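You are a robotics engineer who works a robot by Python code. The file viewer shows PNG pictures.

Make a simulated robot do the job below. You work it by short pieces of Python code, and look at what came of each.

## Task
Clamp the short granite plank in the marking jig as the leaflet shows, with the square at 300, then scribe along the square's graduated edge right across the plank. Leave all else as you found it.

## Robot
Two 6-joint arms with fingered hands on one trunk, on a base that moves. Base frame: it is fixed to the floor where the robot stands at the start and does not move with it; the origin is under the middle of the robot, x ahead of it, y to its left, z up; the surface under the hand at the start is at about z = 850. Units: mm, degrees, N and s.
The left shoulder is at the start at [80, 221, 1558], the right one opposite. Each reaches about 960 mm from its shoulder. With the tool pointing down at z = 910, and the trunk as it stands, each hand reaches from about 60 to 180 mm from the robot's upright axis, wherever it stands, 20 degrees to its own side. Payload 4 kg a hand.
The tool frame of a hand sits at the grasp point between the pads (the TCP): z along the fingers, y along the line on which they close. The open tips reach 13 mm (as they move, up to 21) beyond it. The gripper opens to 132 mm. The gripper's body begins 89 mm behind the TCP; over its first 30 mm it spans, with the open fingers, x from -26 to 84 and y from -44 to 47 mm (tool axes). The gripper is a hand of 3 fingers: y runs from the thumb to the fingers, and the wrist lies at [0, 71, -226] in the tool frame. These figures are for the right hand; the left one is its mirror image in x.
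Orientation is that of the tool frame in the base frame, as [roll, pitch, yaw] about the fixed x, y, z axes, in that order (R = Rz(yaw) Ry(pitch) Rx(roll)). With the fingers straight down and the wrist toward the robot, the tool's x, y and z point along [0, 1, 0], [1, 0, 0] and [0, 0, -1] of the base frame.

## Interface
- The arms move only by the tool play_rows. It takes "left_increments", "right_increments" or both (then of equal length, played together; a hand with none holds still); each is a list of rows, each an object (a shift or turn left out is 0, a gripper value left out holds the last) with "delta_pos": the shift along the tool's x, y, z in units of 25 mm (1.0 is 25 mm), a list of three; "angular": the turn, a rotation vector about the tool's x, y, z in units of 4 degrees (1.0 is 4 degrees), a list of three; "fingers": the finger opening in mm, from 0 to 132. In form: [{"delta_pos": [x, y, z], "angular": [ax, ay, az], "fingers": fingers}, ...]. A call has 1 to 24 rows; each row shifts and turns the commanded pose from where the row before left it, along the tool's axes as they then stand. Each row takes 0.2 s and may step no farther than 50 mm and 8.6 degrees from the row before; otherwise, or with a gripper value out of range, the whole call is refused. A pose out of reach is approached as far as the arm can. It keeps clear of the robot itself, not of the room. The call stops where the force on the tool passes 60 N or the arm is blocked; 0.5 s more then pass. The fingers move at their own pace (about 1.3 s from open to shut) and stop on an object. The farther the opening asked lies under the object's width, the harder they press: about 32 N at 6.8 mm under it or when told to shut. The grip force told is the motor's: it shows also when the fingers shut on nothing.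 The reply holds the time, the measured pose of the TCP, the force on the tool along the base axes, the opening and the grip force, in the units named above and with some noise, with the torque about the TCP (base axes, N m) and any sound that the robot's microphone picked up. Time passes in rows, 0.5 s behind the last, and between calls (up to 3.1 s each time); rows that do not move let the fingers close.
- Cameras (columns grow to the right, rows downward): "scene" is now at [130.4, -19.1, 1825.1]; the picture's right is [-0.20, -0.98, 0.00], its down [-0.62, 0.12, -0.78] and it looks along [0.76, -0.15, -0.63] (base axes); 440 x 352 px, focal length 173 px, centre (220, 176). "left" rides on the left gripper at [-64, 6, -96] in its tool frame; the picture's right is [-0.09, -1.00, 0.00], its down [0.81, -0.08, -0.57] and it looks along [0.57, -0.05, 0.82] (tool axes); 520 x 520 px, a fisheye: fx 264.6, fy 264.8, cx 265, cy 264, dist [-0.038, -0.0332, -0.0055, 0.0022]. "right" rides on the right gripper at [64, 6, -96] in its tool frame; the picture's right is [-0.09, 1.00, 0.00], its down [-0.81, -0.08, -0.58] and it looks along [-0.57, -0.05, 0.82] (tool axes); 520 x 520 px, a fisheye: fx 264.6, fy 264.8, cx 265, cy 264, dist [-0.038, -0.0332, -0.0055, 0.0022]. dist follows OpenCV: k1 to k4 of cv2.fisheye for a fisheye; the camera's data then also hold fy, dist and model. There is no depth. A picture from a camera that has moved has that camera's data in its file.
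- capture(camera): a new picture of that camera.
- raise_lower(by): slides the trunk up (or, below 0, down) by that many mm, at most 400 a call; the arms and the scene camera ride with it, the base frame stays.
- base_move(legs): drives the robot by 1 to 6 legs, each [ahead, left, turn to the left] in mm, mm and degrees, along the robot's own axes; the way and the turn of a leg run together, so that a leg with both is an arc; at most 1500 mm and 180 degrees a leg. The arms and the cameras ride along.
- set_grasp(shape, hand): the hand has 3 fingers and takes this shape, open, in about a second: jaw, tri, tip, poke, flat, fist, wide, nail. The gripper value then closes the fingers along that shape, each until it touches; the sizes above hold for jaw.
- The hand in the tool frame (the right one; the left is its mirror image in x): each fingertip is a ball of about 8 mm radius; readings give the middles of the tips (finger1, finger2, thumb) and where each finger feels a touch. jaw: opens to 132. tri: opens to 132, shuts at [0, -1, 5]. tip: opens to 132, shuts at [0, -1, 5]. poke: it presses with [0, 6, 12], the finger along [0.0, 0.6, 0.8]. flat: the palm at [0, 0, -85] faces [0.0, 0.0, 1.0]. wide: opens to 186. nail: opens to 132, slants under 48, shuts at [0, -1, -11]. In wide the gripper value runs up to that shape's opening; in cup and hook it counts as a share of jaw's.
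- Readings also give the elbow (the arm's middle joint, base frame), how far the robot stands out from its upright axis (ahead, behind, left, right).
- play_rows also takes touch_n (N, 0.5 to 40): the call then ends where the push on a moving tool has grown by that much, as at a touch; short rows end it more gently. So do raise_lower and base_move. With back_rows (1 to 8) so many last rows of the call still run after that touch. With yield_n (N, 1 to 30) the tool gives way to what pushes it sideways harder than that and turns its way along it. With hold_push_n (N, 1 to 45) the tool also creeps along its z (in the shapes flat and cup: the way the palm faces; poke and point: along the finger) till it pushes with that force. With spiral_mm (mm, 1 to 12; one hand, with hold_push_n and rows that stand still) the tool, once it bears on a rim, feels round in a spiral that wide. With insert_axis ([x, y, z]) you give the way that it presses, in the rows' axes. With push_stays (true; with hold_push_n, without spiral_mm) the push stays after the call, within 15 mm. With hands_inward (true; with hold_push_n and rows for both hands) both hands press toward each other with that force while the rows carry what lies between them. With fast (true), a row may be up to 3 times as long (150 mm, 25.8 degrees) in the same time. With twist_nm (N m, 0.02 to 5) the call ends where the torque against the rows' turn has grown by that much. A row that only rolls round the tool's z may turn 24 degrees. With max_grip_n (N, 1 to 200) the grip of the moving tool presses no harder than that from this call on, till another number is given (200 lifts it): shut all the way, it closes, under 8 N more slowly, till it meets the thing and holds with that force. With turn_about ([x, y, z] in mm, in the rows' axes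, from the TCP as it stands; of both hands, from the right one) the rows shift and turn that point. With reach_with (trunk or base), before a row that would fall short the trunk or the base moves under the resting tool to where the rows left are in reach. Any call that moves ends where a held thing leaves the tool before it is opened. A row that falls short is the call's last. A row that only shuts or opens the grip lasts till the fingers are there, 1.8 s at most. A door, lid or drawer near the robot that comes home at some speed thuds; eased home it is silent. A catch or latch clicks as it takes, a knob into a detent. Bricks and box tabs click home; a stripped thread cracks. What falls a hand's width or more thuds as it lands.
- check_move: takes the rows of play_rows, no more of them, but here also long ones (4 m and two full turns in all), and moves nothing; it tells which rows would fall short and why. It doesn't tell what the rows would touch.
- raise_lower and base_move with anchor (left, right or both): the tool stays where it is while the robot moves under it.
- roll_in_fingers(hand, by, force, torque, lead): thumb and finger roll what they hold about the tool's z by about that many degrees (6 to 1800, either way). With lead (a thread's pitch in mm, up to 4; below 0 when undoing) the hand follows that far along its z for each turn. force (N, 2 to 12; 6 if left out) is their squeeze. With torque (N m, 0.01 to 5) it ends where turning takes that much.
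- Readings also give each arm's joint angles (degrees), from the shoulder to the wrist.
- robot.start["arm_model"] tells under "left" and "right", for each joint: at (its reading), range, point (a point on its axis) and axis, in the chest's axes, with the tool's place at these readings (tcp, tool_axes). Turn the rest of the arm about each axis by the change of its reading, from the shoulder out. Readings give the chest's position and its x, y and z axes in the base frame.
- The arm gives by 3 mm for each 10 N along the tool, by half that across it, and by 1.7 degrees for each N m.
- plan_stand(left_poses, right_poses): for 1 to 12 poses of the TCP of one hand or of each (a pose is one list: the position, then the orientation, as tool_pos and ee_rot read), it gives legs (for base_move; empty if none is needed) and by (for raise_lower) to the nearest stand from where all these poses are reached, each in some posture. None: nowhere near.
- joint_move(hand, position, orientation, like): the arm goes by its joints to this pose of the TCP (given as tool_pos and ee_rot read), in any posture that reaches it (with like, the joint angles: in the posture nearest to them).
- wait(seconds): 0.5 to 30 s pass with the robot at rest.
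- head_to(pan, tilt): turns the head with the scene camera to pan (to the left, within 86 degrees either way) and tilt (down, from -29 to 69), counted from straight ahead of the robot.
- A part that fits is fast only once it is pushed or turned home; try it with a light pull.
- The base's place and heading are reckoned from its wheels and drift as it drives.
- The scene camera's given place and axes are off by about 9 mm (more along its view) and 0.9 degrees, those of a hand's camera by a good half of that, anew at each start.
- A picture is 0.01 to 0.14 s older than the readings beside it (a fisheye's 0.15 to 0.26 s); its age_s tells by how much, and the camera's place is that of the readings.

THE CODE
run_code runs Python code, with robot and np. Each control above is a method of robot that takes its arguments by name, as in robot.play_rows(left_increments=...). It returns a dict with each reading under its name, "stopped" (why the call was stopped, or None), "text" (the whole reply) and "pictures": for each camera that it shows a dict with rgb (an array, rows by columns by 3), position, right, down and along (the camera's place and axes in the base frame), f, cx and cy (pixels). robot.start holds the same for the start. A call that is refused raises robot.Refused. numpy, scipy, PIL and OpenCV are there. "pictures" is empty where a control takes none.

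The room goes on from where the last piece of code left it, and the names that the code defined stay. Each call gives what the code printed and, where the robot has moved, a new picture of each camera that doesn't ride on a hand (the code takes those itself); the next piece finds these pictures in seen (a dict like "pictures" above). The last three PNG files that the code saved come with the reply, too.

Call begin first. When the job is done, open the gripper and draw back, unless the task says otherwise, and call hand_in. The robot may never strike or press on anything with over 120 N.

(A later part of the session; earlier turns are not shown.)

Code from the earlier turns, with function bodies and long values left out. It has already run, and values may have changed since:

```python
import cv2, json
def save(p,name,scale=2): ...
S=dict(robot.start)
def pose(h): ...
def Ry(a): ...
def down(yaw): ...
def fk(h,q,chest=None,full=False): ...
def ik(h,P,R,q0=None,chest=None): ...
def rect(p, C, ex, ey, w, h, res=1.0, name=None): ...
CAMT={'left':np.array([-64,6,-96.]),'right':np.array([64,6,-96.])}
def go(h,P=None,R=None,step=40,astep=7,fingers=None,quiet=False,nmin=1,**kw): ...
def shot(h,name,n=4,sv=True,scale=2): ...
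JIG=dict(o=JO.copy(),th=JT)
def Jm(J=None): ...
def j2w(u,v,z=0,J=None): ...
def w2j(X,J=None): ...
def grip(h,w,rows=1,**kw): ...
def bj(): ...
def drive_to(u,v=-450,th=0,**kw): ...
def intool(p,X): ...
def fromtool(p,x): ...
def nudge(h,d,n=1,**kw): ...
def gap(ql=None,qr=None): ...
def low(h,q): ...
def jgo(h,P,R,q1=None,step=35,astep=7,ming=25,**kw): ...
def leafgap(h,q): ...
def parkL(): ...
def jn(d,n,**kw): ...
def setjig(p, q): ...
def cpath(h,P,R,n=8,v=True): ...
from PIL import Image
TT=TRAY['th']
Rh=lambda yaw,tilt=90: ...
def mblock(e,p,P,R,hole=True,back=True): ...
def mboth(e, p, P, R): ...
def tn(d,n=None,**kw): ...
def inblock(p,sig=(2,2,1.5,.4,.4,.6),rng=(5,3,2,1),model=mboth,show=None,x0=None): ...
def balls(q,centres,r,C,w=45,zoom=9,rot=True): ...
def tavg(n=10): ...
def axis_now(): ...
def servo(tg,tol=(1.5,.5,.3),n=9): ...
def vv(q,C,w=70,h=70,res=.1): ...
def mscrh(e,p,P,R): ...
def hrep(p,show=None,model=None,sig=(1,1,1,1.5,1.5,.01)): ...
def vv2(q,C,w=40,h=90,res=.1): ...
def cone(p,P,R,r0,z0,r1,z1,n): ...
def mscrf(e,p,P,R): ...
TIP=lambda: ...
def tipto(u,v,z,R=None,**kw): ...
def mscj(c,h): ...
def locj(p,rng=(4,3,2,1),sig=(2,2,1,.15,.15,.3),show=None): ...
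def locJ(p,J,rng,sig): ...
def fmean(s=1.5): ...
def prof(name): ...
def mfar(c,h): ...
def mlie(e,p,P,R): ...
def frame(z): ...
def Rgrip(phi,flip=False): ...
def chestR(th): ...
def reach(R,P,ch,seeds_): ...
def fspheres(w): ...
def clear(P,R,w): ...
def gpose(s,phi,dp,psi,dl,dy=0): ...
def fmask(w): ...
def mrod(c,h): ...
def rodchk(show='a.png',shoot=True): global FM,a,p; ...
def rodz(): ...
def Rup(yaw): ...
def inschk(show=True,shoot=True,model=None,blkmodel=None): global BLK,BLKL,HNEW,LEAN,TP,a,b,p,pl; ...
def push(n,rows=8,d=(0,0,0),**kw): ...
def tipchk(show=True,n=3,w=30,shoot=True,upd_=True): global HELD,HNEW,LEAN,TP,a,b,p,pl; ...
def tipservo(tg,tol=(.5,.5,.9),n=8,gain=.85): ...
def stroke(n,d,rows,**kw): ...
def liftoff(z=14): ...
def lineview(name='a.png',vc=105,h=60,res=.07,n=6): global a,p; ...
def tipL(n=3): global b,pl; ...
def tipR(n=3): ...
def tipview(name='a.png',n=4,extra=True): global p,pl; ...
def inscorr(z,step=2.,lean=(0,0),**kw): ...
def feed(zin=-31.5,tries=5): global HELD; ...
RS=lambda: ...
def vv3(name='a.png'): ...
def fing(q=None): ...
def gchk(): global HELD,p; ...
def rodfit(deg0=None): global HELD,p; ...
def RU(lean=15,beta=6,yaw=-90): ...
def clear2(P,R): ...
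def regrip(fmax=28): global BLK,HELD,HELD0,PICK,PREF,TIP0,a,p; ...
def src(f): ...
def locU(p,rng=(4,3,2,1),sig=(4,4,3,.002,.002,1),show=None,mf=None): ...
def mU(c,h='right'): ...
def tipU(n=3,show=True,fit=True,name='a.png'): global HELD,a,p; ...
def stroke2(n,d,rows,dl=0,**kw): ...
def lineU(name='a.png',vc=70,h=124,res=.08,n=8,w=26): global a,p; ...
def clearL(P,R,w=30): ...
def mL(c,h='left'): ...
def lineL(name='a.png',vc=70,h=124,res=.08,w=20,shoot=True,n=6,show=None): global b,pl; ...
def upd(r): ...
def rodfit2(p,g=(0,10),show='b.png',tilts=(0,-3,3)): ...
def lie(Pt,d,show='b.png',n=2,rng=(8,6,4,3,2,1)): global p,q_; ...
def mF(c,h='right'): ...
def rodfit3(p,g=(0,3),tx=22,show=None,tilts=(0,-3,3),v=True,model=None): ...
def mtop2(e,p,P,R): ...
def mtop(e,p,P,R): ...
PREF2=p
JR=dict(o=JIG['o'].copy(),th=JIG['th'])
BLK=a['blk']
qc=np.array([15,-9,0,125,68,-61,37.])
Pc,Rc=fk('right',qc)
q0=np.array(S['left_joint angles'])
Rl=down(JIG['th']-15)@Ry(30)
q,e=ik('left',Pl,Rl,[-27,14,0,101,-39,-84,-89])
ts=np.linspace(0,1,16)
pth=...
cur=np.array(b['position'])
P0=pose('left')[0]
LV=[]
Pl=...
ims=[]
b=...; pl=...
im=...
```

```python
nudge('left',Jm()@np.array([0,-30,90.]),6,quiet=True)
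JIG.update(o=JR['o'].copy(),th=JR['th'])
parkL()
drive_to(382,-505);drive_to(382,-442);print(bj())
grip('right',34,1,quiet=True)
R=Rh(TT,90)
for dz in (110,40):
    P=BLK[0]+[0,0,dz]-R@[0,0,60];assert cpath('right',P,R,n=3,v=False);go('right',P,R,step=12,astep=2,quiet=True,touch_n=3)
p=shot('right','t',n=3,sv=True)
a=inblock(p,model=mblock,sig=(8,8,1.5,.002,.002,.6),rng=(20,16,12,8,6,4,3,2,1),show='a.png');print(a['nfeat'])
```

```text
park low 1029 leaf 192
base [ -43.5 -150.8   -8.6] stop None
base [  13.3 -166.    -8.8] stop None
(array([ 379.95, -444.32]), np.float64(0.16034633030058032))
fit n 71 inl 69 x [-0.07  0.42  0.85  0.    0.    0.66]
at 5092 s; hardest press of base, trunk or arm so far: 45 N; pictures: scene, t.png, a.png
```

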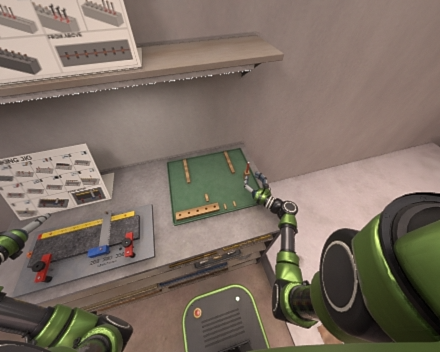

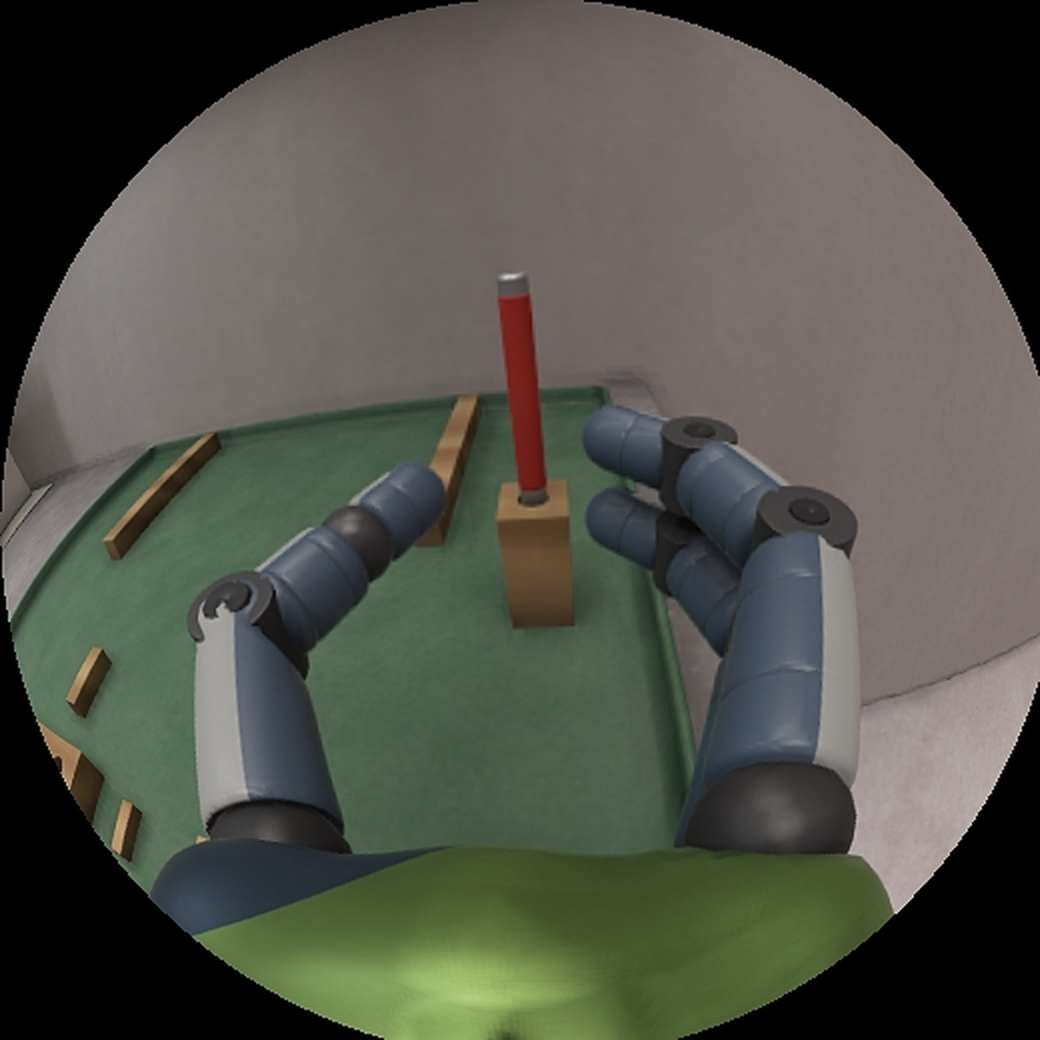

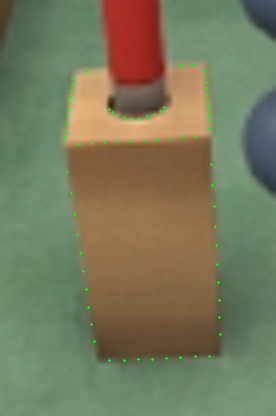

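```python
BLK=a['blk'];R=Rh(TT,90);go('right',BLK[0]+[0,0,26]-R@[0,0,24],R,step=6,astep=2,quiet=True,touch_n=3)
p=shot('right','t',n=3,sv=False);a=inblock(p);BLK=a['blk'];ax=intool(a,[0,0,26]);print(a['nfeat'],ax)
tn(ax-np.array([0.3,-.5,4.0]),touch_n=3);grip('right',20,1,quiet=True)
PICK=servo([0.3,-0.5,2.5],tol=(1.2,.55,.2),n=25)
p=shot('right','t',n=3,sv=False);H,g2=rodfit3(p,(0,3),tx=55.5,model=mscrh)
grip('right',0,3,max_grip_n=6,quiet=True);tavg(5)
p=shot('right','t',n=3,sv=False);H,g2=rodfit3(p,(0,3),tx=55.5,model=mscrh)
for f in (12,20):
    grip('right',0,3,max_grip_n=f,quiet=True)
tavg(10)
p=shot('right','t',n=5,sv=False);HELD,g2=rodfit3(p,(0,3),tx=55.5,model=mscrh)
Image.fromarray(np.hstack([fing(PREF2),fing(p)])).save('a.png')
```

```text
fit n 149 inl 129 x [ 1.25 -1.26  1.59  0.19  0.45 -0.09] [-0.17  2.58 23.25]
[ 0.41 -1.74  2.37]
[ 0.85 -0.81  2.44]
  inl 62 grip [-1.   2.4] top x 56.2 deg [-0.3  0.8] tip [698.6 209.8 -15.6] top [698.6 211.3 118.1] touch None
touch [[11.4, 4.2, 4.9], [-11.9, 4.1, 5.4], [-0.2, -6.0, 4.0]] 5 
tips  [[12.4, 10.2, 4.4], [-11.8, 9.9, 5.6], [-0.3, -12.9, 4.3]] 
F [-0.16 -0.26  0.02  0.02  0.01 -0.01] w 6.4
  inl 63 grip [-1.   2.5] top x 55.6 deg [-0.1 -0.1] tip [698.4 211.2 -16.2] top [698.8 210.6 117.5] touch [[10.7, 4.8, 5.3], [-12.5, 4.5, 4.5], [0.5, -6.3, 4.0]]
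touch [[10.9, 3.9, 4.0], [-12.1, 4.1, 4.8], [0.1, -4.7, 3.1]] 10 
tips  [[11.6, 8.7, 5.3], [-11.8, 9.9, 5.6], [0.0, -11.1, 2.5]] 
F [ 0.32  0.    0.23  0.01 -0.    0.  ] w 6.3
  inl 67 grip [-0.8  2.1] top x 55.6 deg [ 0.  -0.9] tip [698.4 211.9 -16.2] top [699.  209.5 117.5] touch [[11.1, 4.2, 4.1], [-12.6, 3.8, 4.6], [0.2, -3.9, 2.7]]
at 5119 s; hardest press of base, trunk or arm so far: 45 N; pictures: scene, a.png
```

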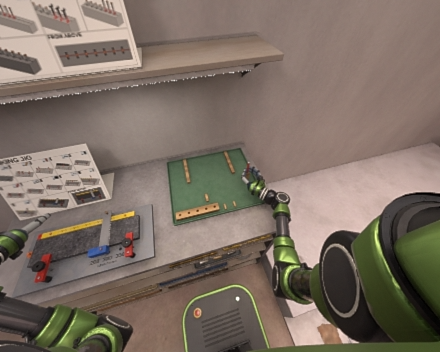

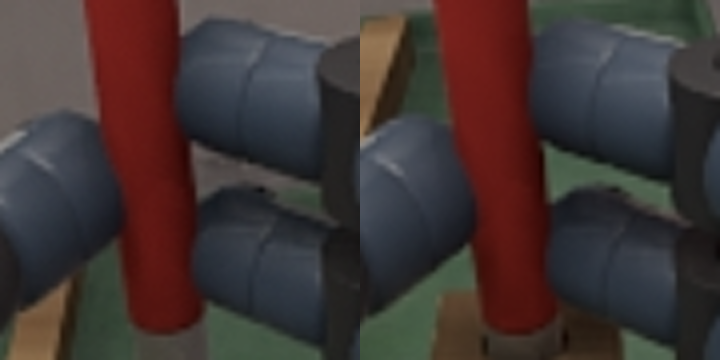

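```python
for k in range(4):
    grip('right',20,2,quiet=True)
    PICK=servo([0.3,0.1,2.5],tol=(1.2,.4,.22),n=25)
    grip('right',0,3,max_grip_n=6,quiet=True);upd(robot.wait(seconds=1))
    for f in (12,20): grip('right',0,3,max_grip_n=f,quiet=True)
    tavg(8)
    p=shot('right','t',n=4,sv=False);HELD,g2=rodfit3(p,(0,3),tx=55.5,model=mscrh)
    if abs(g2[1]-.3)<.6 and 1.9<g2[2]<2.9 and S['right_fingertips'][2][2]>3.2: break
Image.fromarray(np.hstack([fing(PREF2),fing(p)])).save('a.png')
```

```text
[ 0.85 -0.72  2.43]
[ 0.19 -0.54  2.79]
[-0.24  0.05  2.87]
[0.41 0.33 1.85]
[1.   0.19 3.32]
[-0.11 -0.18  3.36]
[0.   0.61 2.75]
[0.12 0.62 2.66]
[0.62 0.9  1.85]
[ 0.3  -0.46  2.41]
[ 0.35 -0.44  2.33]
[ 0.38 -0.43  2.31]
[0.04 0.41 3.37]
[ 0.64 -0.28  2.7 ]
touch [[11.1, 5.0, 5.1], [-11.8, 4.9, 5.1], [0.2, -5.0, 4.1]] 8 
tips  [[12.4, 10.0, 5.1], [-11.6, 9.9, 4.7], [-0.4, -11.3, 3.0]] 
F [ 0.14  0.28  0.04 -0.01 -0.01  0.  ] w 5.4
  inl 63 grip [-0.4  2. ] top x 55.7 deg [-0.3 -0.7] tip [699.6 211.4 -15.6] top [699.5 209.3 118.1] touch [[11.1, 3.7, 4.7], [-12.2, 4.8, 4.7], [-0.4, -5.3, 3.7]]
[ 0.69 -0.18  2.6 ]
touch [[11.9, 4.0, 4.8], [-11.9, 3.9, 4.8], [0.0, -5.2, 4.0]] 8 
tips  [[11.7, 9.8, 4.9], [-12.1, 9.3, 5.2], [0.2, -10.4, 2.5]] 
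F [ 1.02  0.17  0.01  0.01 -0.   -0.  ] w 6.2
  inl 63 grip [-0.6  1.9] top x 55.8 deg [ 0.1 -0.9] tip [698.8 211.6 -15.5] top [699.6 209.  118.2] touch [[12.9, 4.7, 4.2], [-12.3, 4.3, 4.9], [0.4, -5.0, 4.9]]
[ 0.68 -0.42  2.64]
[ 0.7  -0.42  2.62]
[0.63 0.21 2.31]
touch [[12.0, 5.7, 4.1], [-11.0, 6.1, 4.2], [-0.0, -4.1, 3.1]] 8 
tips  [[12.6, 11.1, 4.5], [-11.5, 11.0, 5.7], [0.7, -9.8, 3.0]] 
F [ 0.99  0.03 -0.19  0.01 -0.03 -0.  ] w 5.9
  inl 63 grip [1. 1.] top x 56.0 deg [ 1.1 -1.4] tip [698.6 210.9 -13.7] top [701.9 207.7 119.9] touch [[11.8, 6.2, 4.3], [-10.9, 5.7, 3.8], [-0.1, -4.3, 3.0]]
[0.2  0.07 2.6 ]
touch [[12.2, 4.9, 3.8], [-12.0, 4.8, 5.2], [-0.1, -5.0, 3.8]] 8 
tips  [[12.2, 10.1, 5.1], [-12.8, 9.6, 4.5], [-0.8, -10.8, 4.3]] 
F [-0.07  0.3   0.01  0.01 -0.01  0.  ] w 5.4
  inl 63 grip [0.1 2.5] top x 55.2 deg [ 0.3 -0.3] tip [698.9 210.7 -14.5] top [700.2 209.8 119.2] touch [[12.5, 5.6, 3.8], [-12.2, 4.3, 5.5], [0.3, -4.7, 4.4]]
at 5199 s; hardest press of base, trunk or arm so far: 45 N; pictures: scene, a.png
```

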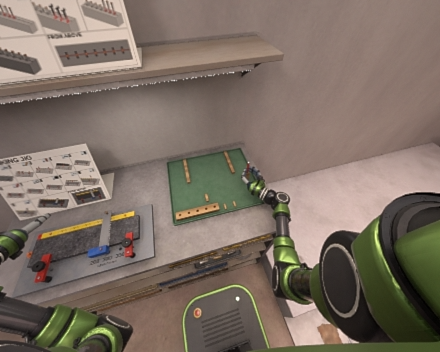

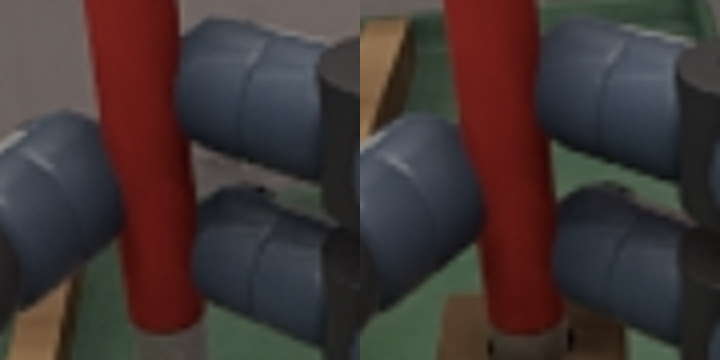

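```python
r=nudge('right',np.array([0,0,-1.]),4,quiet=True);r=push(7,12);print(S['right_force']);tavg(3)
r=nudge('right',np.array([0,0,25.]),10,quiet=True);r=nudge('right',np.array([0,0,60.]),12,quiet=True,touch_n=4);print(r['stopped']);assert not r['stopped']
p=shot('right','t',n=4,sv=False);HELD,g2=rodfit3(p,(0,2.5),tx=55.7);HELD0=HELD;TIP0=TIP();print(TIP0)
r=nudge('right',np.array([0,0,70.]),5,quiet=True)
qc=np.array([15,-9,0,125,68,-61,37.]);Pc,Rc=fk('right',qc)
assert cpath('right',Pc,Rc,v=False);go('right',Pc,Rc,step=12,astep=3,quiet=True)
drive_to(382,-510);drive_to(-285,-500);print(bj());rodfit(0)
p=shot('right','t',n=3,sv=False)
a=locj(p,rng=(16,12,9,6,4,3,2,1),sig=(12,12,1.,.002,.002,1),show='b.png');J0=dict(o=JIG['o'].copy(),th=JIG['th']);setjig(p,a);print(a['nfeat'],JIG,Jm().T@(JIG['o']-J0['o']))
```

```text
[0.0, -0.5, 7.0]
touch [[12.1, 4.9, 4.1], [-12.0, 5.2, 5.3], [-0.3, -5.3, 4.2]] 3 
tips  [[12.2, 10.1, 5.1], [-12.8, 9.6, 4.5], [-0.8, -10.8, 4.3]] 
F [-0.1   0.27  8.03 -0.   -0.04 -0.01] w 5.3
None
  inl 99 grip [-0.3  2.3] top x 55.1 deg [ 0.2 -0.5] tip [698.7 210.7  66.1] top [699.6 208.3 199.8] touch [[11.7, 5.2, 4.0], [-11.6, 4.8, 4.6], [-0.3, -4.8, 4.0]]
[-78.55  -0.5    2.93]
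base [ -56.6 -161.9   -8.8] stop None
base [ 66.5 465.6  -9.4] stop None
(array([-252.23, -490.15]), np.float64(-0.4396536696994193))
  inl 102 grip [-0.3  1.9] top x 55.5 deg [0.1 0.2] tip [-16.4  98.7 165.8] touch [[11.7, 5.0, 4.4], [-12.3, 4.8, 5.1], [-0.3, -5.3, 4.0]] F [ 0.9  0.2 -0.6] T [ 0.01  0.   -0.04]
95 inl 77 {'o': array([506.58, 138.02, 870.74]), 'th': np.float64(-8.774888437223694)} [ 2.8  -4.43 -2.76]
at 5224 s; hardest press of base, trunk or arm so far: 45 N; pictures: scene, b.png
```

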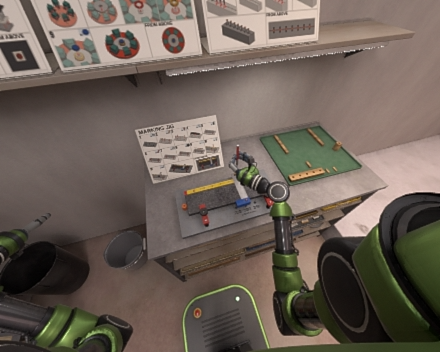

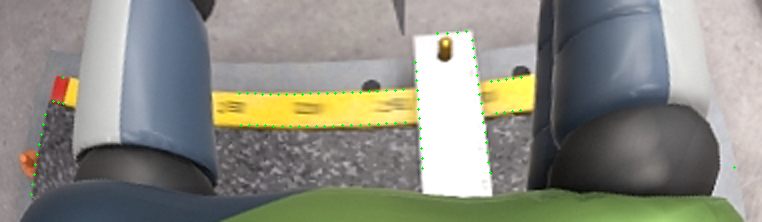

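```python
JIG['o']=np.r_[JIG['o'][:2],873.2]
R=RU(lean=17);P=j2w(22,90,140)-R@TIP();q1,e=ik('right',P,R,[-15,20,0,70,105,67,-15]);print(q1.round(),e)
jgo('right',P,R,q1,step=25,astep=5,quiet=True)
tipto(24,112,76,R=R,step=8)
p=shot('right','t',n=3,sv=False)
a=locU(p,rng=(14,10,7,5,3,2,1),sig=(8,8,2,.5,.5,.7),show='b.png');print(a['nfeat'],fromtool(a,TIP()),w2j(fromtool(p,TIP())))
setjig(p,a);JR=dict(o=JIG['o'].copy(),th=JIG['th']);print(JR)
TIPF=TIP().copy()
t,tp=tipU(show=False,fit=False)
assert abs(t[2]-76)<5 and abs(t[0]-24)<7
jn([23-t[0],117-t[1],53-t[2]],8)
t,tp=tipU(show=False,fit=False)
assert abs(t[2]-53)<3.5
jn([22-t[0],117-t[1],42.5-t[2]],6)
t,tp=tipU(fit=False)
```

```text
[-20.  17.   0.  92. 112.  77. -34.] 2.600439371094223e-13
75 inl 75 [ 27.07 109.85  75.86] [ 25.6  110.8   74.81]
{'o': array([508.68, 140.75, 872.07]), 'th': np.float64(-9.138176753614559)}
73 inl 70 | tip [ 27.8 110.2  76.1] on plane [ 52.4 102.2] rigid(cam) [ 26.7 109.9  76.5] rigid(arm) [ 27.9 109.3  75.9] 
   rod 98 inl 76 grip [-0.3  2.3] top x 55.4 deg [ 0.3 -0.3] tipdist 20.7 F [-0.8  0.1 -0.7] T [0.02 0.   0.02] touch [[11.8, 5.3, 4.4], [-11.0, 5.2, 3.4], [-0.1, -5.3, 4.2]]
moved [np.float64(-4.815879555434833), np.float64(6.826948063685052), np.float64(-23.121709046388972)]  at [ 29.68 138.14 128.13] F [-0.28  0.46 -0.65] T [ 0.02 -0.01  0.01]
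84 inl 78 | tip [ 23.8 116.4  51.8] on plane [ 33.3 113.4] rigid(cam) [ 23.1 116.1  52.2] rigid(arm) [ 23.6 115.5  53.5] 
   rod 96 inl 76 grip [-0.4  2.3] top x 55.3 deg [ 0.3 -0. ] tipdist 20.7 F [ 0.5  0.5 -0.1] T [-0.    0.01 -0.01] touch [[12.0, 5.3, 4.1], [-11.2, 4.0, 3.7], [-0.1, -5.1, 4.4]]
moved [np.float64(-1.847431668904111), np.float64(0.600691102681381), np.float64(-9.318926821353443)]  at [ 28.73 139.66 120.03] F [ 0.17 -0.12  0.25] T [-0.02  0.02  0.01]
77 inl 73 | tip [ 22.7 118.6  42.5] on plane [ 26.4 117.5] rigid(cam) [ 21.8 118.   42.9] rigid(arm) [ 22.6 117.1  45.4] 
   rod 94 inl 79 grip [-0.5  2.2] top x 55.4 deg [ 0.5 -0.2] tipdist 20.7 F [-0.6 -0.3  0.2] T [-0.01 -0.04  0.02] touch [[11.5, 5.0, 4.0], [-12.2, 4.0, 4.1], [0.3, -5.3, 4.4]]
at 5245 s; hardest press of base, trunk or arm so far: 45 N; pictures: scene, b.png, a.png
```

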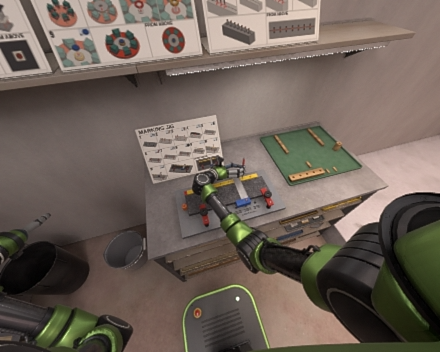

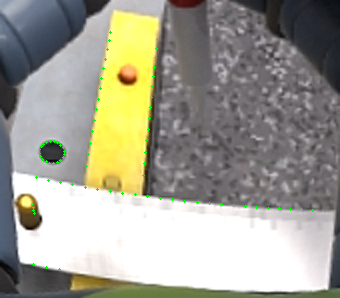

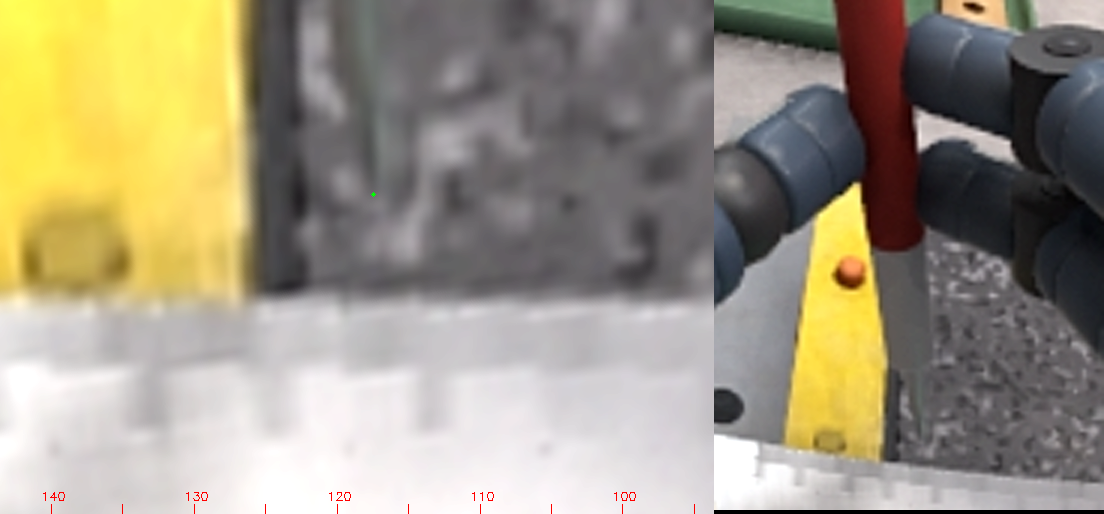

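```python
jn([20.8-t[0],117.0-t[1],36.6-t[2]],16,touch_n=1.0)
t,tp=tipU(show=False,fit=False)
for k in range(3):
    if abs(tp[0]-18.3)<.7 and abs(tp[1]-117.3)<.7 and t[2]<36: break
    du=(18.3-tp[0])-(35.4-t[2])*.58
    jn([np.clip(du*.8,-1.5,1.5),(117.3-tp[1]+(t[2]-35.4)*-.2)*.8,np.clip(35.4-t[2],-1.2,.5)],5,touch_n=1.0)
    t,tp=tipU(show=False,fit=False)
t,tp=tipU(fit=False)
```

```text
moved [np.float64(-1.9087625396684196), np.float64(-1.6001598313677192), np.float64(-5.886871391728057)]  at [ 25.39 136.49 113.88] F [-0.04 -0.41 -0.7 ] T [0.02 0.01 0.  ]
73 inl 66 | tip [ 21.2 115.6  34.9] on plane [ 20.1 116. ] rigid(cam) [ 20.  115.   35.3] rigid(arm) [ 19.4 114.1  39.3] 
   rod 86 inl 74 grip [-0.5  2.2] top x 55.4 deg [ 0.5 -0.4] tipdist 20.7 F [0.  0.4 0.1] T [0.01 0.   0.03] touch [[12.2, 4.5, 3.2], [-10.9, 3.8, 3.6], [-0.5, -5.1, 3.5]]
moved [np.float64(-1.5), np.float64(1.1438165606433575), np.float64(0.5)]  at [ 23.7  137.89 113.03] F [ 0.02 -0.45 -0.9 ] T [ 0.01 -0.02  0.  ]
69 inl 63 | tip [ 18.9 117.2  35.8] on plane [ 18.4 117.3] rigid(cam) [ 17.3 116.3  36.4] rigid(arm) [ 18.1 115.7  38.6] 
   rod 98 inl 85 grip [-0.4  2.2] top x 55.4 deg [ 0.8 -0.8] tipdist 20.7 F [-0.3  0.6 -1.5] T [-0.01 -0.    0.  ] touch [[11.4, 4.6, 3.6], [-10.5, 5.2, 5.2], [0.3, -5.2, 4.3]]
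70 inl 64 | tip [ 19.  117.3  35.7] on plane [ 18.5 117.5] rigid(cam) [ 17.3 116.4  36.3] rigid(arm) [ 18.1 115.7  38.6] 
   rod 98 inl 86 grip [-0.4  2.2] top x 55.4 deg [ 0.8 -0.9] tipdist 20.7 F [ 0.3 -0.1 -0.8] T [ 0.01 -0.02 -0.02] touch [[11.7, 4.5, 4.8], [-11.8, 5.2, 4.8], [0.2, -5.1, 4.2]]
at 5256 s; hardest press of base, trunk or arm so far: 45 N; pictures: scene, a.png
```

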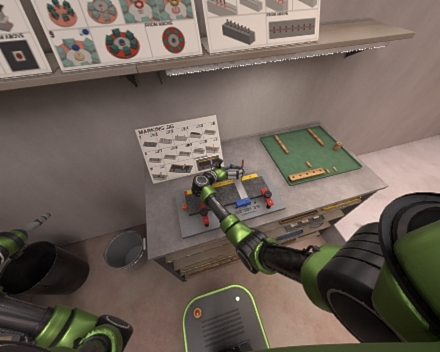

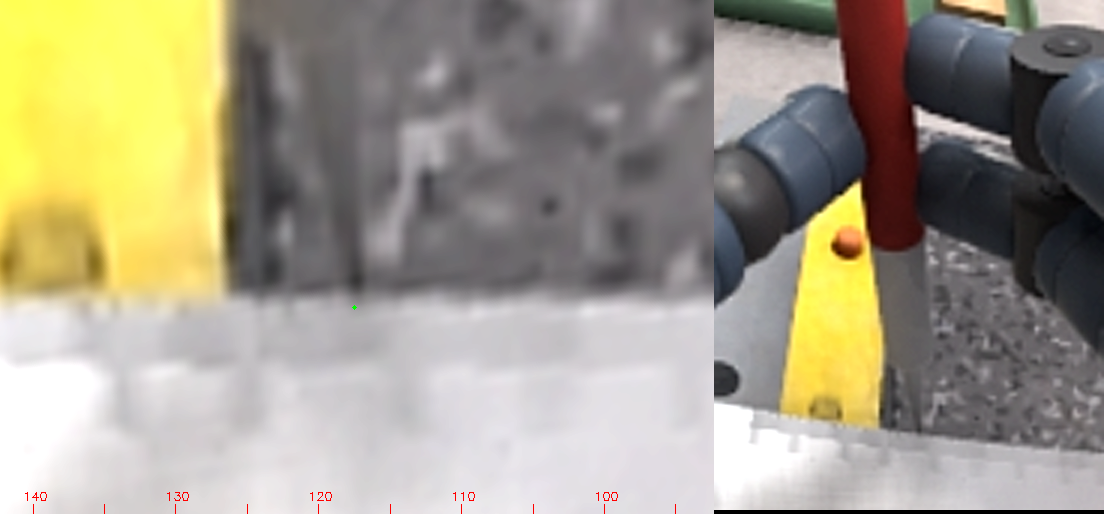

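```python
r=jn([0,0.3,-3.0],16,touch_n=1.1)
t,tp=tipU(n=2,fit=False)
```

```text
> stopped in row 16 (right hand): the force on the tool changed by as much as was asked; the commanded pose now lies on the row's line, as far along as the tool got
moved [0, 0.3, -3.0] stop at [ 24.4  139.52 110.33] F [ 0.15 -0.33 -0.35] T [-0.03  0.02  0.01]
73 inl 70 | tip [ 18.3 119.   34.4] on plane [ 16.9 119.5] rigid(cam) [ 17.  118.6  35. ] rigid(arm) [ 18.4 117.2  35.9] 
   rod 95 inl 82 grip [-0.3  2.4] top x 55.3 deg [ 0.5 -0.4] tipdist 20.6 F [0.7 0.8 0. ] T [ 0.02 -0.04  0.01] touch [[12.5, 4.9, 4.4], [-10.8, 5.2, 5.3], [0.3, -4.5, 4.5]]
at 5262 s; hardest press of base, trunk or arm so far: 45 N; pictures: scene, a.png
```

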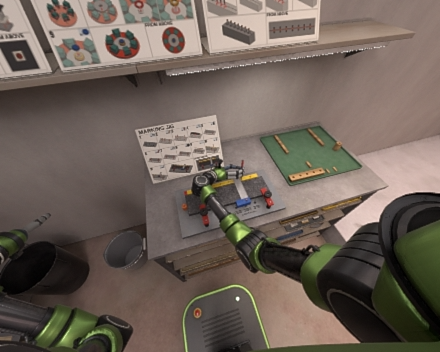

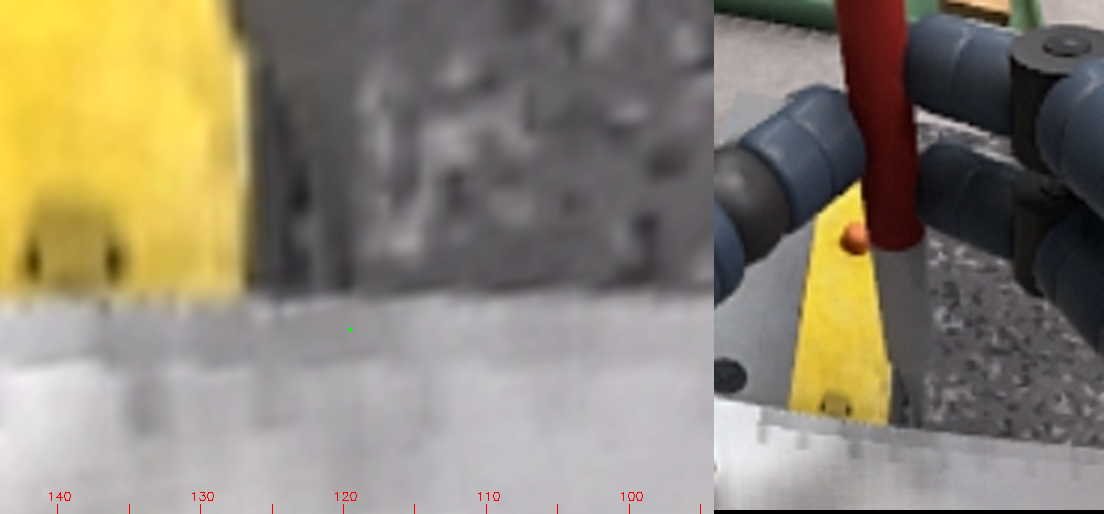

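```python
stroke(1.0,[0.2,-2.4,0],10)
t,tp=tipU(n=2,fit=False)
```

```text
stroke 1.0 [0.2, -2.4, 0] None F [ 0.1  0.2 -0.5] T [ 0.02 -0.01 -0.04] []
68 inl 66 | tip [ 18.5 115.9  34.3] on plane [ 17.1 116.4] rigid(cam) [ 17.1 115.8  34.5] rigid(arm) [ 18.  114.6  35.6] 
   rod 97 inl 84 grip [-0.3  2.2] top x 55.5 deg [ 0.2 -0.5] tipdist 20.6 F [ 0.1 -0.7  0.5] T [-0.04 -0.03  0.  ] touch [[11.6, 5.0, 4.2], [-12.0, 4.9, 4.6], [0.4, -5.0, 3.7]]
at 5266 s; hardest press of base, trunk or arm so far: 45 N; pictures: scene, a.png
```

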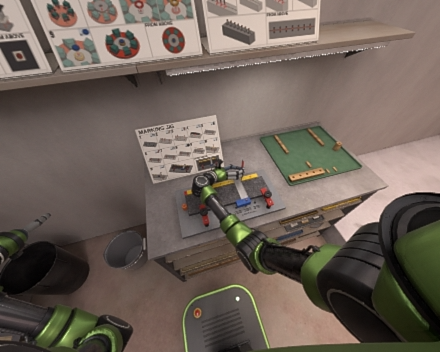

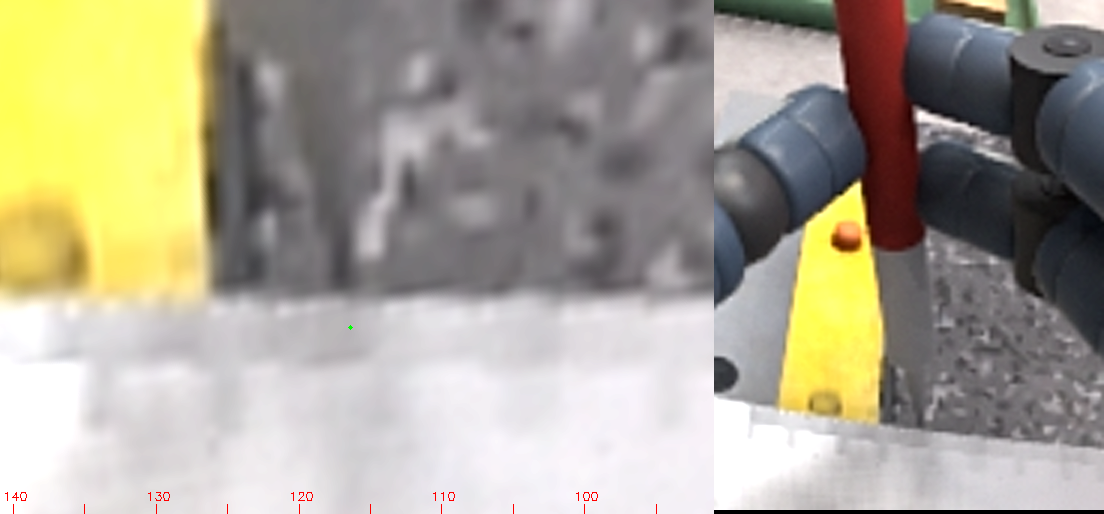

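```python
stroke(5.3,[0,0.4,0],7)
t,tp=tipU(n=2,fit=False,show=False);STARTS=[tp[1]]
stroke(5.3,[0,-10,0],20)
t,tp=tipU(n=2,fit=False)
```

```text
stroke 5.3 [0, 0.4, 0] None F [0.4 0.8 4.2] T [-0.03 -0.06  0.02] []
72 inl 69 | tip [ 18.2 115.4  34.8] on plane [ 17.  115.8] rigid(cam) [ 17.3 116.9  34.2] rigid(arm) [ 19.2 114.3  35.4] 
   rod 99 inl 91 grip [-0.3  2.3] top x 55.7 deg [-1.1 -0. ] tipdist 20.6 F [0.5 0.6 3.9] T [-0.06 -0.01  0.01] touch [[11.3, 4.1, 3.7], [-12.1, 4.6, 5.2], [-0.9, -5.9, 3.7]]
stroke 5.3 [0, -10, 0] None F [1.3 1.3 4.8] T [ 0.   -0.03  0.04] []
70 inl 67 | tip [ 17.9 109.   35.5] on plane [ 17.3 109.2] rigid(cam) [ 17.3 106.7  36. ] rigid(arm) [ 18.1 104.3  34.7] 
   rod 93 inl 78 grip [-0.5  2.3] top x 55.8 deg [1.6 0. ] tipdist 20.3 F [-0.4  0.4  4.4] T [ 0.06 -0.04 -0.03] touch [[12.4, 4.5, 5.0], [-10.8, 4.4, 3.8], [1.0, -5.1, 4.2]]
at 5273 s; hardest press of base, trunk or arm so far: 45 N; pictures: scene, a.png
```

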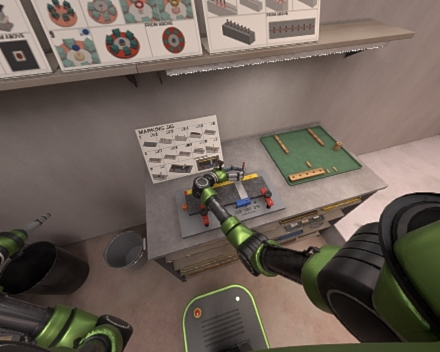

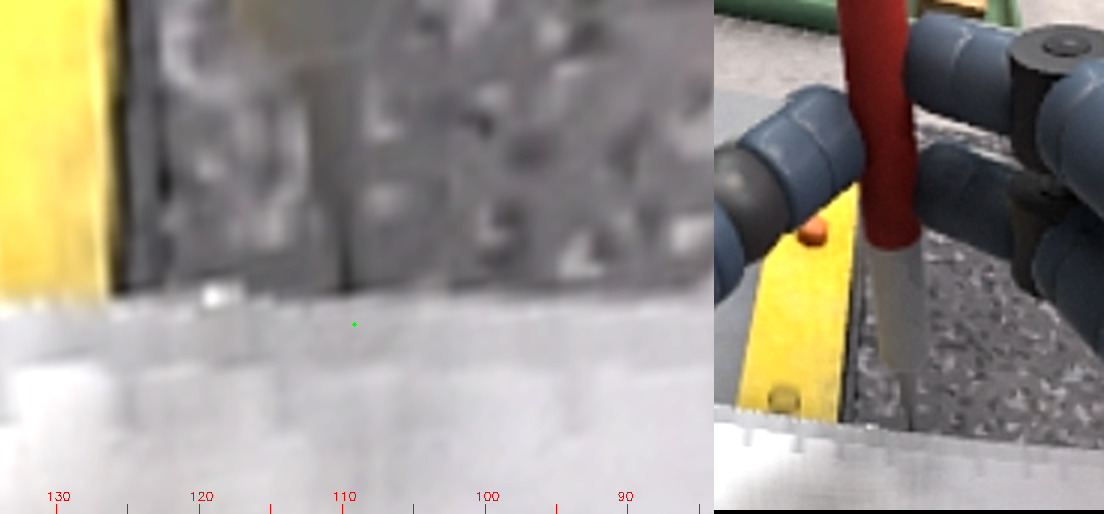

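```python
def again(vs):
    global t,tp
    stroke(1.0,[0,1.5,0],8);t,tp=tipU(n=2,fit=False,show=False)
    for k in range(3):
        dv=vs-tp[1]
        if abs(dv)<.45: break
        stroke(1.0,[0.0,dv*.9,0],max(6,int(abs(dv)*2)));t,tp=tipU(n=2,fit=False,show=False)
    tp_=np.array(p['tips']);assert tp[0]<18.3 and (tp_[0,1]+tp_[1,1])/2-tp_[2,1]>16.5
    stroke(5.3,[0,0,0],7);t,tp=tipU(n=2,fit=False,show=False);STARTS.append(tp[1])
    stroke(5.3,[0,-9.5,0],20);t,tp=tipU(n=2,fit=False)
again(117.5);print(STARTS)
```

```text
stroke 1.0 [0, 1.5, 0] None F [0.3 0.9 0.7] T [-0.05 -0.04  0.01] []
71 inl 69 | tip [ 18.  107.8  35.4] on plane [ 17.3 108. ] rigid(cam) [ 16.7 107.1  35.7] rigid(arm) [ 17.6 105.1  34.5] 
   rod 95 inl 81 grip [-0.5  2.3] top x 55.6 deg [ 0.5 -0.4] tipdist 21.0 F [0.1 0.7 1.3] T [-0.01 -0.   -0.02] touch [[12.7, 4.7, 3.7], [-11.7, 4.8, 5.0], [0.6, -5.3, 3.6]]
stroke 1.0 [0.0, np.float64(8.54462129934653), 0] None F [ 0.  -0.7  1. ] T [-0.08 -0.02 -0.02] []
71 inl 66 | tip [ 18.7 114.3  34.1] on plane [ 17.1 114.9] rigid(cam) [ 16.8 116.4  33.6] rigid(arm) [ 18.8 114.9  35.3] 
   rod 93 inl 85 grip [-0.4  2.6] top x 55.5 deg [-1.5 -0.6] tipdist 21.0 F [ 1.1 -0.6  1.3] T [-0.06  0.01  0.02] touch [[11.2, 4.5, 4.2], [-11.6, 5.7, 5.3], [0.2, -4.5, 4.5]]
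stroke 1.0 [0.0, np.float64(2.369115690724817), 0] None F [0.4 0.7 1.7] T [-0.07  0.02  0.  ] []
76 inl 64 | tip [ 18.5 116.9  34.6] on plane [ 17.2 117.4] rigid(cam) [ 16.5 119.1  34. ] rigid(arm) [ 17.6 117.9  33.9] 
   rod 99 inl 87 grip [-0.4  2.5] top x 55.6 deg [-1.6 -0.7] tipdist 21.0 F [-0.5  0.6  1.1] T [-0.09 -0.05 -0.02] touch [[12.3, 4.6, 4.4], [-12.4, 4.8, 5.0], [0.5, -5.5, 3.2]]
stroke 5.3 [0, 0, 0] None F [0.3 0.9 4.7] T [-0.08 -0.04  0.01] []
78 inl 62 | tip [ 18.5 116.4  34.8] on plane [ 17.4 116.8] rigid(cam) [ 16.3 119.6  33.6] rigid(arm) [ 18.7 118.   35.1] 
   rod 96 inl 91 grip [-0.3  2.6] top x 55.7 deg [-2.5 -0.8] tipdist 20.3 F [-0.6  0.7  3.9] T [-0.07 -0.04  0.01] touch [[11.3, 3.9, 3.9], [-12.3, 4.9, 5.1], [-0.3, -4.5, 3.8]]
stroke 5.3 [0, -9.5, 0] None F [-0.7  1.6  5. ] T [ 0.02 -0.05  0.  ] []
73 inl 72 | tip [ 18.3 111.   34.7] on plane [ 17.2 111.4] rigid(cam) [ 16.6 109.7  34.9] rigid(arm) [ 17.8 109.1  36. ] 
   rod 97 inl 82 grip [-0.7  2.6] top x 55.9 deg [ 0.7 -0.5] tipdist 20.0 F [0.2 1.1 4.1] T [ 0.02 -0.03  0.  ] touch [[12.4, 3.7, 3.9], [-12.4, 3.8, 5.3], [0.3, -4.6, 4.5]]
[np.float64(115.79779023116112), np.float64(116.83688532495918)]
at 5292 s; hardest press of base, trunk or arm so far: 45 N; pictures: scene, a.png
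```

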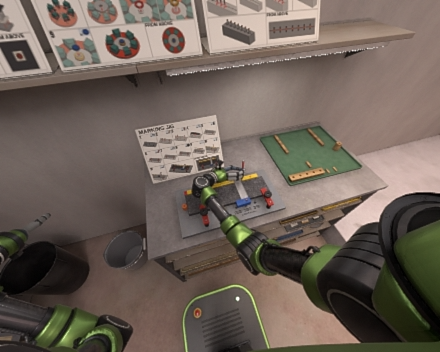

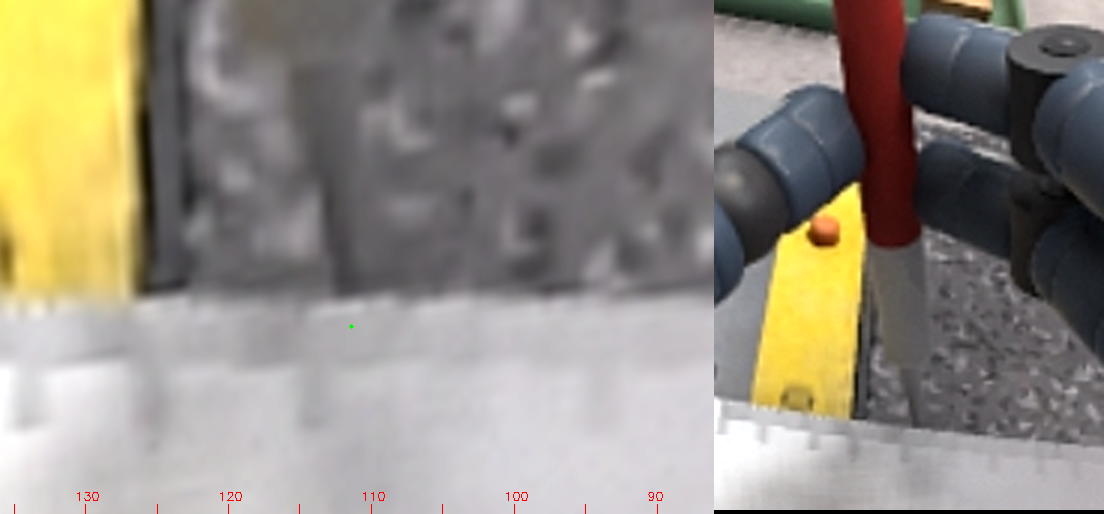

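```python
import io,contextlib
with contextlib.redirect_stdout(io.StringIO()) as o: again(115.5)
print('\n'.join(o.getvalue().split('\n')[-4:]));print(STARTS)
with contextlib.redirect_stdout(io.StringIO()) as o: again(118.5)
print('\n'.join(o.getvalue().split('\n')[-4:]));print(STARTS)
```

```text
stroke 5.3 [0, -9.5, 0] None F [0.7 1.1 3.5] T [ 0.02 -0.05  0.  ] []
72 inl 69 | tip [ 18.2 107.6  35.4] on plane [ 17.5 107.8] rigid(cam) [ 17.4 105.5  35.7] rigid(arm) [ 17.2 105.   35.6] 
   rod 92 inl 77 grip [-0.6  2.5] top x 56.0 deg [1.4 0.1] tipdist 20.1 F [0.6 1.5 2.9] T [0.   0.   0.04] touch [[11.9, 5.3, 5.5], [-10.6, 4.2, 4.0], [-0.1, -6.0, 3.8]]

[np.float64(115.79779023116112), np.float64(116.83688532495918), np.float64(114.78696444977652)]
stroke 5.3 [0, -9.5, 0] None F [0.5 2.  5.8] T [0.01 0.01 0.03] []
74 inl 73 | tip [ 18.2 112.4  35. ] on plane [ 17.2 112.7] rigid(cam) [ 16.6 111.2  35. ] rigid(arm) [ 17.9 109.8  35.2] 
   rod 94 inl 81 grip [-0.6  2.7] top x 56.1 deg [ 0.7 -0.4] tipdist 20.2 F [0.6 1.6 4.2] T [ 0.05 -0.03  0.02] touch [[11.8, 4.0, 5.6], [-11.3, 4.2, 5.5], [-0.3, -5.8, 4.7]]

[np.float64(115.79779023116112), np.float64(116.83688532495918), np.float64(114.78696444977652), np.float64(122.73355643793786)]
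at 5330 s; hardest press of base, trunk or arm so far: 45 N; pictures: scene, a.png
```

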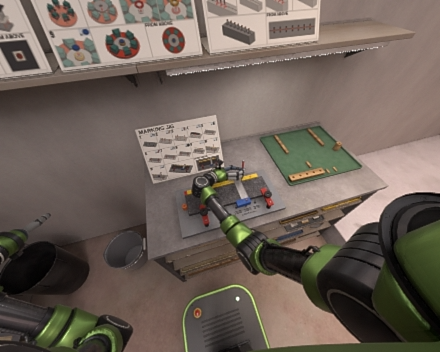

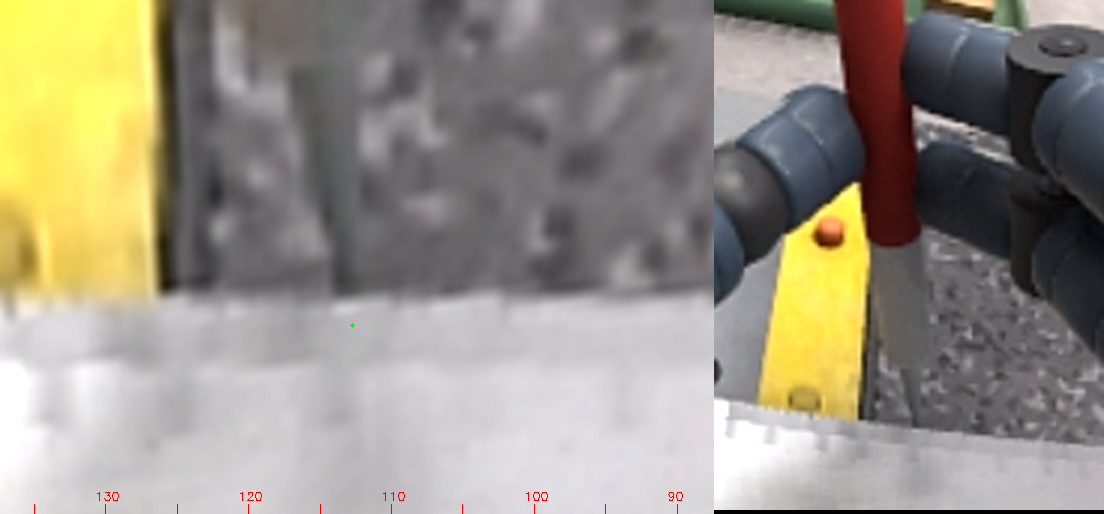

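```python
print('\n'.join(l[:150] for l in o.getvalue().split('\n')))
nudge('right',Jm()@np.array([0,0.3,8]),6,quiet=True);nudge('right',Jm()@np.array([4,0,40]),6,quiet=True)
t,tp=tipU(n=2,fit=True,show=False)
Rr=RU();go('right',j2w(22,90,140)-Rr@TIP(),Rr,step=12,astep=3,quiet=True)
qc=np.array([15,-9,0,125,68,-61,37.]);Pc,Rc=fk('right',qc)
jgo('right',Pc,Rc,qc,step=25,astep=5,quiet=True);rodfit(0)
drive_to(130,-500);print(bj())
q0=np.array(S['left_joint angles']);Rl=down(JIG['th']-15)@Ry(30)
Pl=j2w(35,-25,225)-Rl@CAMT['left'];q,e=ik('left',Pl,Rl,[-27,14,0,101,-39,-84,-89]);ts=np.linspace(0,1,16)
pth=(min(low('left',q0+(q-q0)*t) for t in ts)-873,min(leafgap('left',q0+(q-q0)*t) for t in ts),min(gap(ql=q0+(q-q0)*t) for t in ts));print(q.round(),e,pth)
assert e<1 and pth[0]>110 and pth[1]>80 and pth[2]>50
jgo('left',Pl,Rl,q,quiet=True)
pl=shot('left','tl',n=4,sv=False)
b=locU(pl,rng=(22,16,12,8,5,3,2,1),sig=(12,12,2,.5,.5,1.5),mf=mL,show='b.png');print(b['nfeat'],np.round(b['position'],1),w2j(pl['position']))
```

```text
stroke 1.0 [0, 1.5, 0] None F [-0.   0.7  1.3] T [-0.02 -0.02  0.02] []
69 inl 67 | tip [ 18.1 107.4  35.7] on plane [ 17.6 107.6] rigid(cam) [ 16.9 106.9  35.7] rigid(arm) [ 16.2 105.5  34.6] 
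   rod 96 inl 76 grip [-0.6  2.4] top x 55.8 deg [ 0.3 -0.3] tipdist 20.4 F [ 0.1 -0.6  0.9] T [-0.04  0.01 -0.01] touch [[12.0, 3.8, 4.9], [-12.3, 3.
stroke 1.0 [0.0, np.float64(9.781524209934261), 0] None F [ 0.4 -0.1  1.3] T [-0.03 -0.   -0.02] []
71 inl 64 | tip [ 18.6 113.2  34.3] on plane [ 17.1 113.7] rigid(cam) [ 16.5 115.3  33.7] rigid(arm) [ 17.6 113.5  33.6] 
   rod 97 inl 81 grip [-0.6  2.6] top x 55.7 deg [-1.7 -0.7] tipdist 20.1 F [-0.9 -0.6  0.4] T [-0.02  0.01  0.  ] touch [[11.0, 4.8, 3.9], [-12.0, 4.
stroke 1.0 [0.0, np.float64(4.282392884371268), 0] None F [ 0.5 -0.3  0.3] T [-0.05 -0.01  0.02] []
75 inl 62 | tip [ 18.  118.   35.2] on plane [ 17.  118.3] rigid(cam) [ 16.2 120.3  34.4] rigid(arm) [ 18.6 118.5  34.9] 
   rod 104 inl 89 grip [-0.5  2.7] top x 55.7 deg [-1.9 -0.4] tipdist 20.1 F [ 0.4 -0.3  1.4] T [-0.04  0.03 -0.01] touch [[11.4, 4.5, 3.8], [-12.5, 5
stroke 5.3 [0, 0, 0] None F [0.  1.6 4.2] T [-0.07  0.03  0.01] []
76 inl 64 | tip [ 18.5 121.9  33. ] on plane [ 16.2 122.7] rigid(cam) [ 16.5 120.5  33.4] rigid(arm) [ 17.7 118.4  32.8] 
   rod 70 inl 34 grip [-2.3  2.9] top x 55.9 deg [-0.3 -0.5] tipdist 20.1 F [-0.4  1.6  3.5] T [-0.07 -0.02  0.03] touch [[11.3, 4.4, 3.2], [-11.8, 5.
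stroke 5.3 [0, -9.5, 0] None F [0.5 2.  5.8] T [0.01 0.01 0.03] []
74 inl 73 | tip [ 18.2 112.4  35. ] on plane [ 17.2 112.7] rigid(cam) [ 16.6 111.2  35. ] rigid(arm) [ 17.9 109.8  35.2] 
   rod 94 inl 81 grip [-0.6  2.7] top x 56.1 deg [ 0.7 -0.4] tipdist 20.2 F [0.6 1.6 4.2] T [ 0.05 -0.03  0.02] touch [[11.8, 4.0, 5.6], [-11.3, 4.2, 

77 inl 75 | tip [ 23.5 110.2  80.4] on plane [ 50.3 100.6] rigid(cam) [ 21.8 110.3  80.4] rigid(arm) [ 24.3 109.1  81.7] 
   rod 93 inl 80 grip [-0.5  2.8] top x 55.7 deg [-0.1 -0.4] tipdist 21.2 F [0.5 0.6 0.1] T [0.   0.   0.03] touch [[11.3, 3.7, 4.8], [-11.8, 4.1, 4.9], [-0.1, -4.5, 3.3]]
  inl 98 grip [-0.6  2.5] top x 55.9 deg [0.3 0.1] tip [-13.6  99.5 164.7] touch [[11.6, 3.5, 5.9], [-12.3, 4.3, 5.4], [0.0, -5.5, 4.3]] F [-0.3  0.1 -0.2] T [-0.03  0.01 -0.01]
base [ -0.9 109.4  -9.4] stop None
(array([ 111.88, -498.13]), np.float64(-0.2618232463854415))
[ -28.   15.    0.  115.  -48. -105.  -89.] 3.354368098462182e-13 (np.float64(146.5994039774705), np.float64(188.2960601857388), np.float64(127.3555112934553))
104 inl 93 [ 47.2   8.6 229.1] [ 31.33  -8.67 222.9 ]
at 5358 s; hardest press of base, trunk or arm so far: 45 N; pictures: scene, b.png
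```

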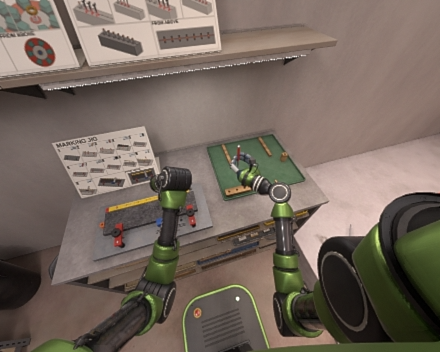

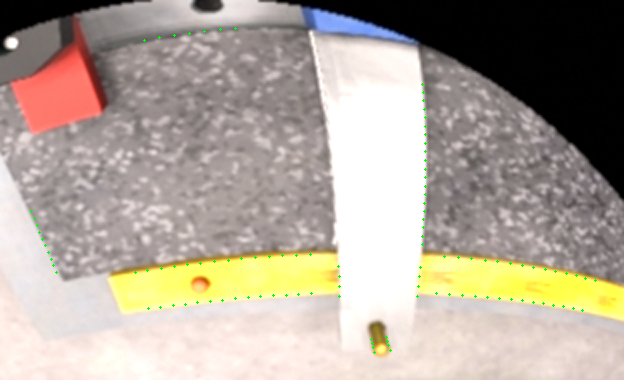

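```python
JIG['o']=JIG['o']+Jm()@((w2j(pl['position'])-np.array(b['position']))*[1,1,0])
cur=np.array(b['position']);P0=pose('left')[0];LV2=[]
for C in ([55,48,146],):
    Pl=P0+Jm()@(np.array(C)-cur);c=clearL(Pl,Rl,130);print(c);assert min(c.values())>17 and cpath('left',Pl,Rl,v=False)
    go('left',Pl,Rl,step=10,astep=3,quiet=True,touch_n=6);pl=shot('left','tl',n=8,sv=False);LV2.append(pl)
Image.fromarray(cv2.resize(np.rot90(pl['rgb'][10:160,335:405],-1),None,fx=10,fy=10,interpolation=cv2.INTER_CUBIC)).save('b.png')
save(pl,'c.png')
```

```text
{'plank': 33, 'stock': 77, 'pf': 80, 'pb': 21, 'knobL': 217, 'strapL': 214, 'knobR': 54}
at 5366 s; hardest press of base, trunk or arm so far: 45 N; pictures: scene, b.png, c.png
```

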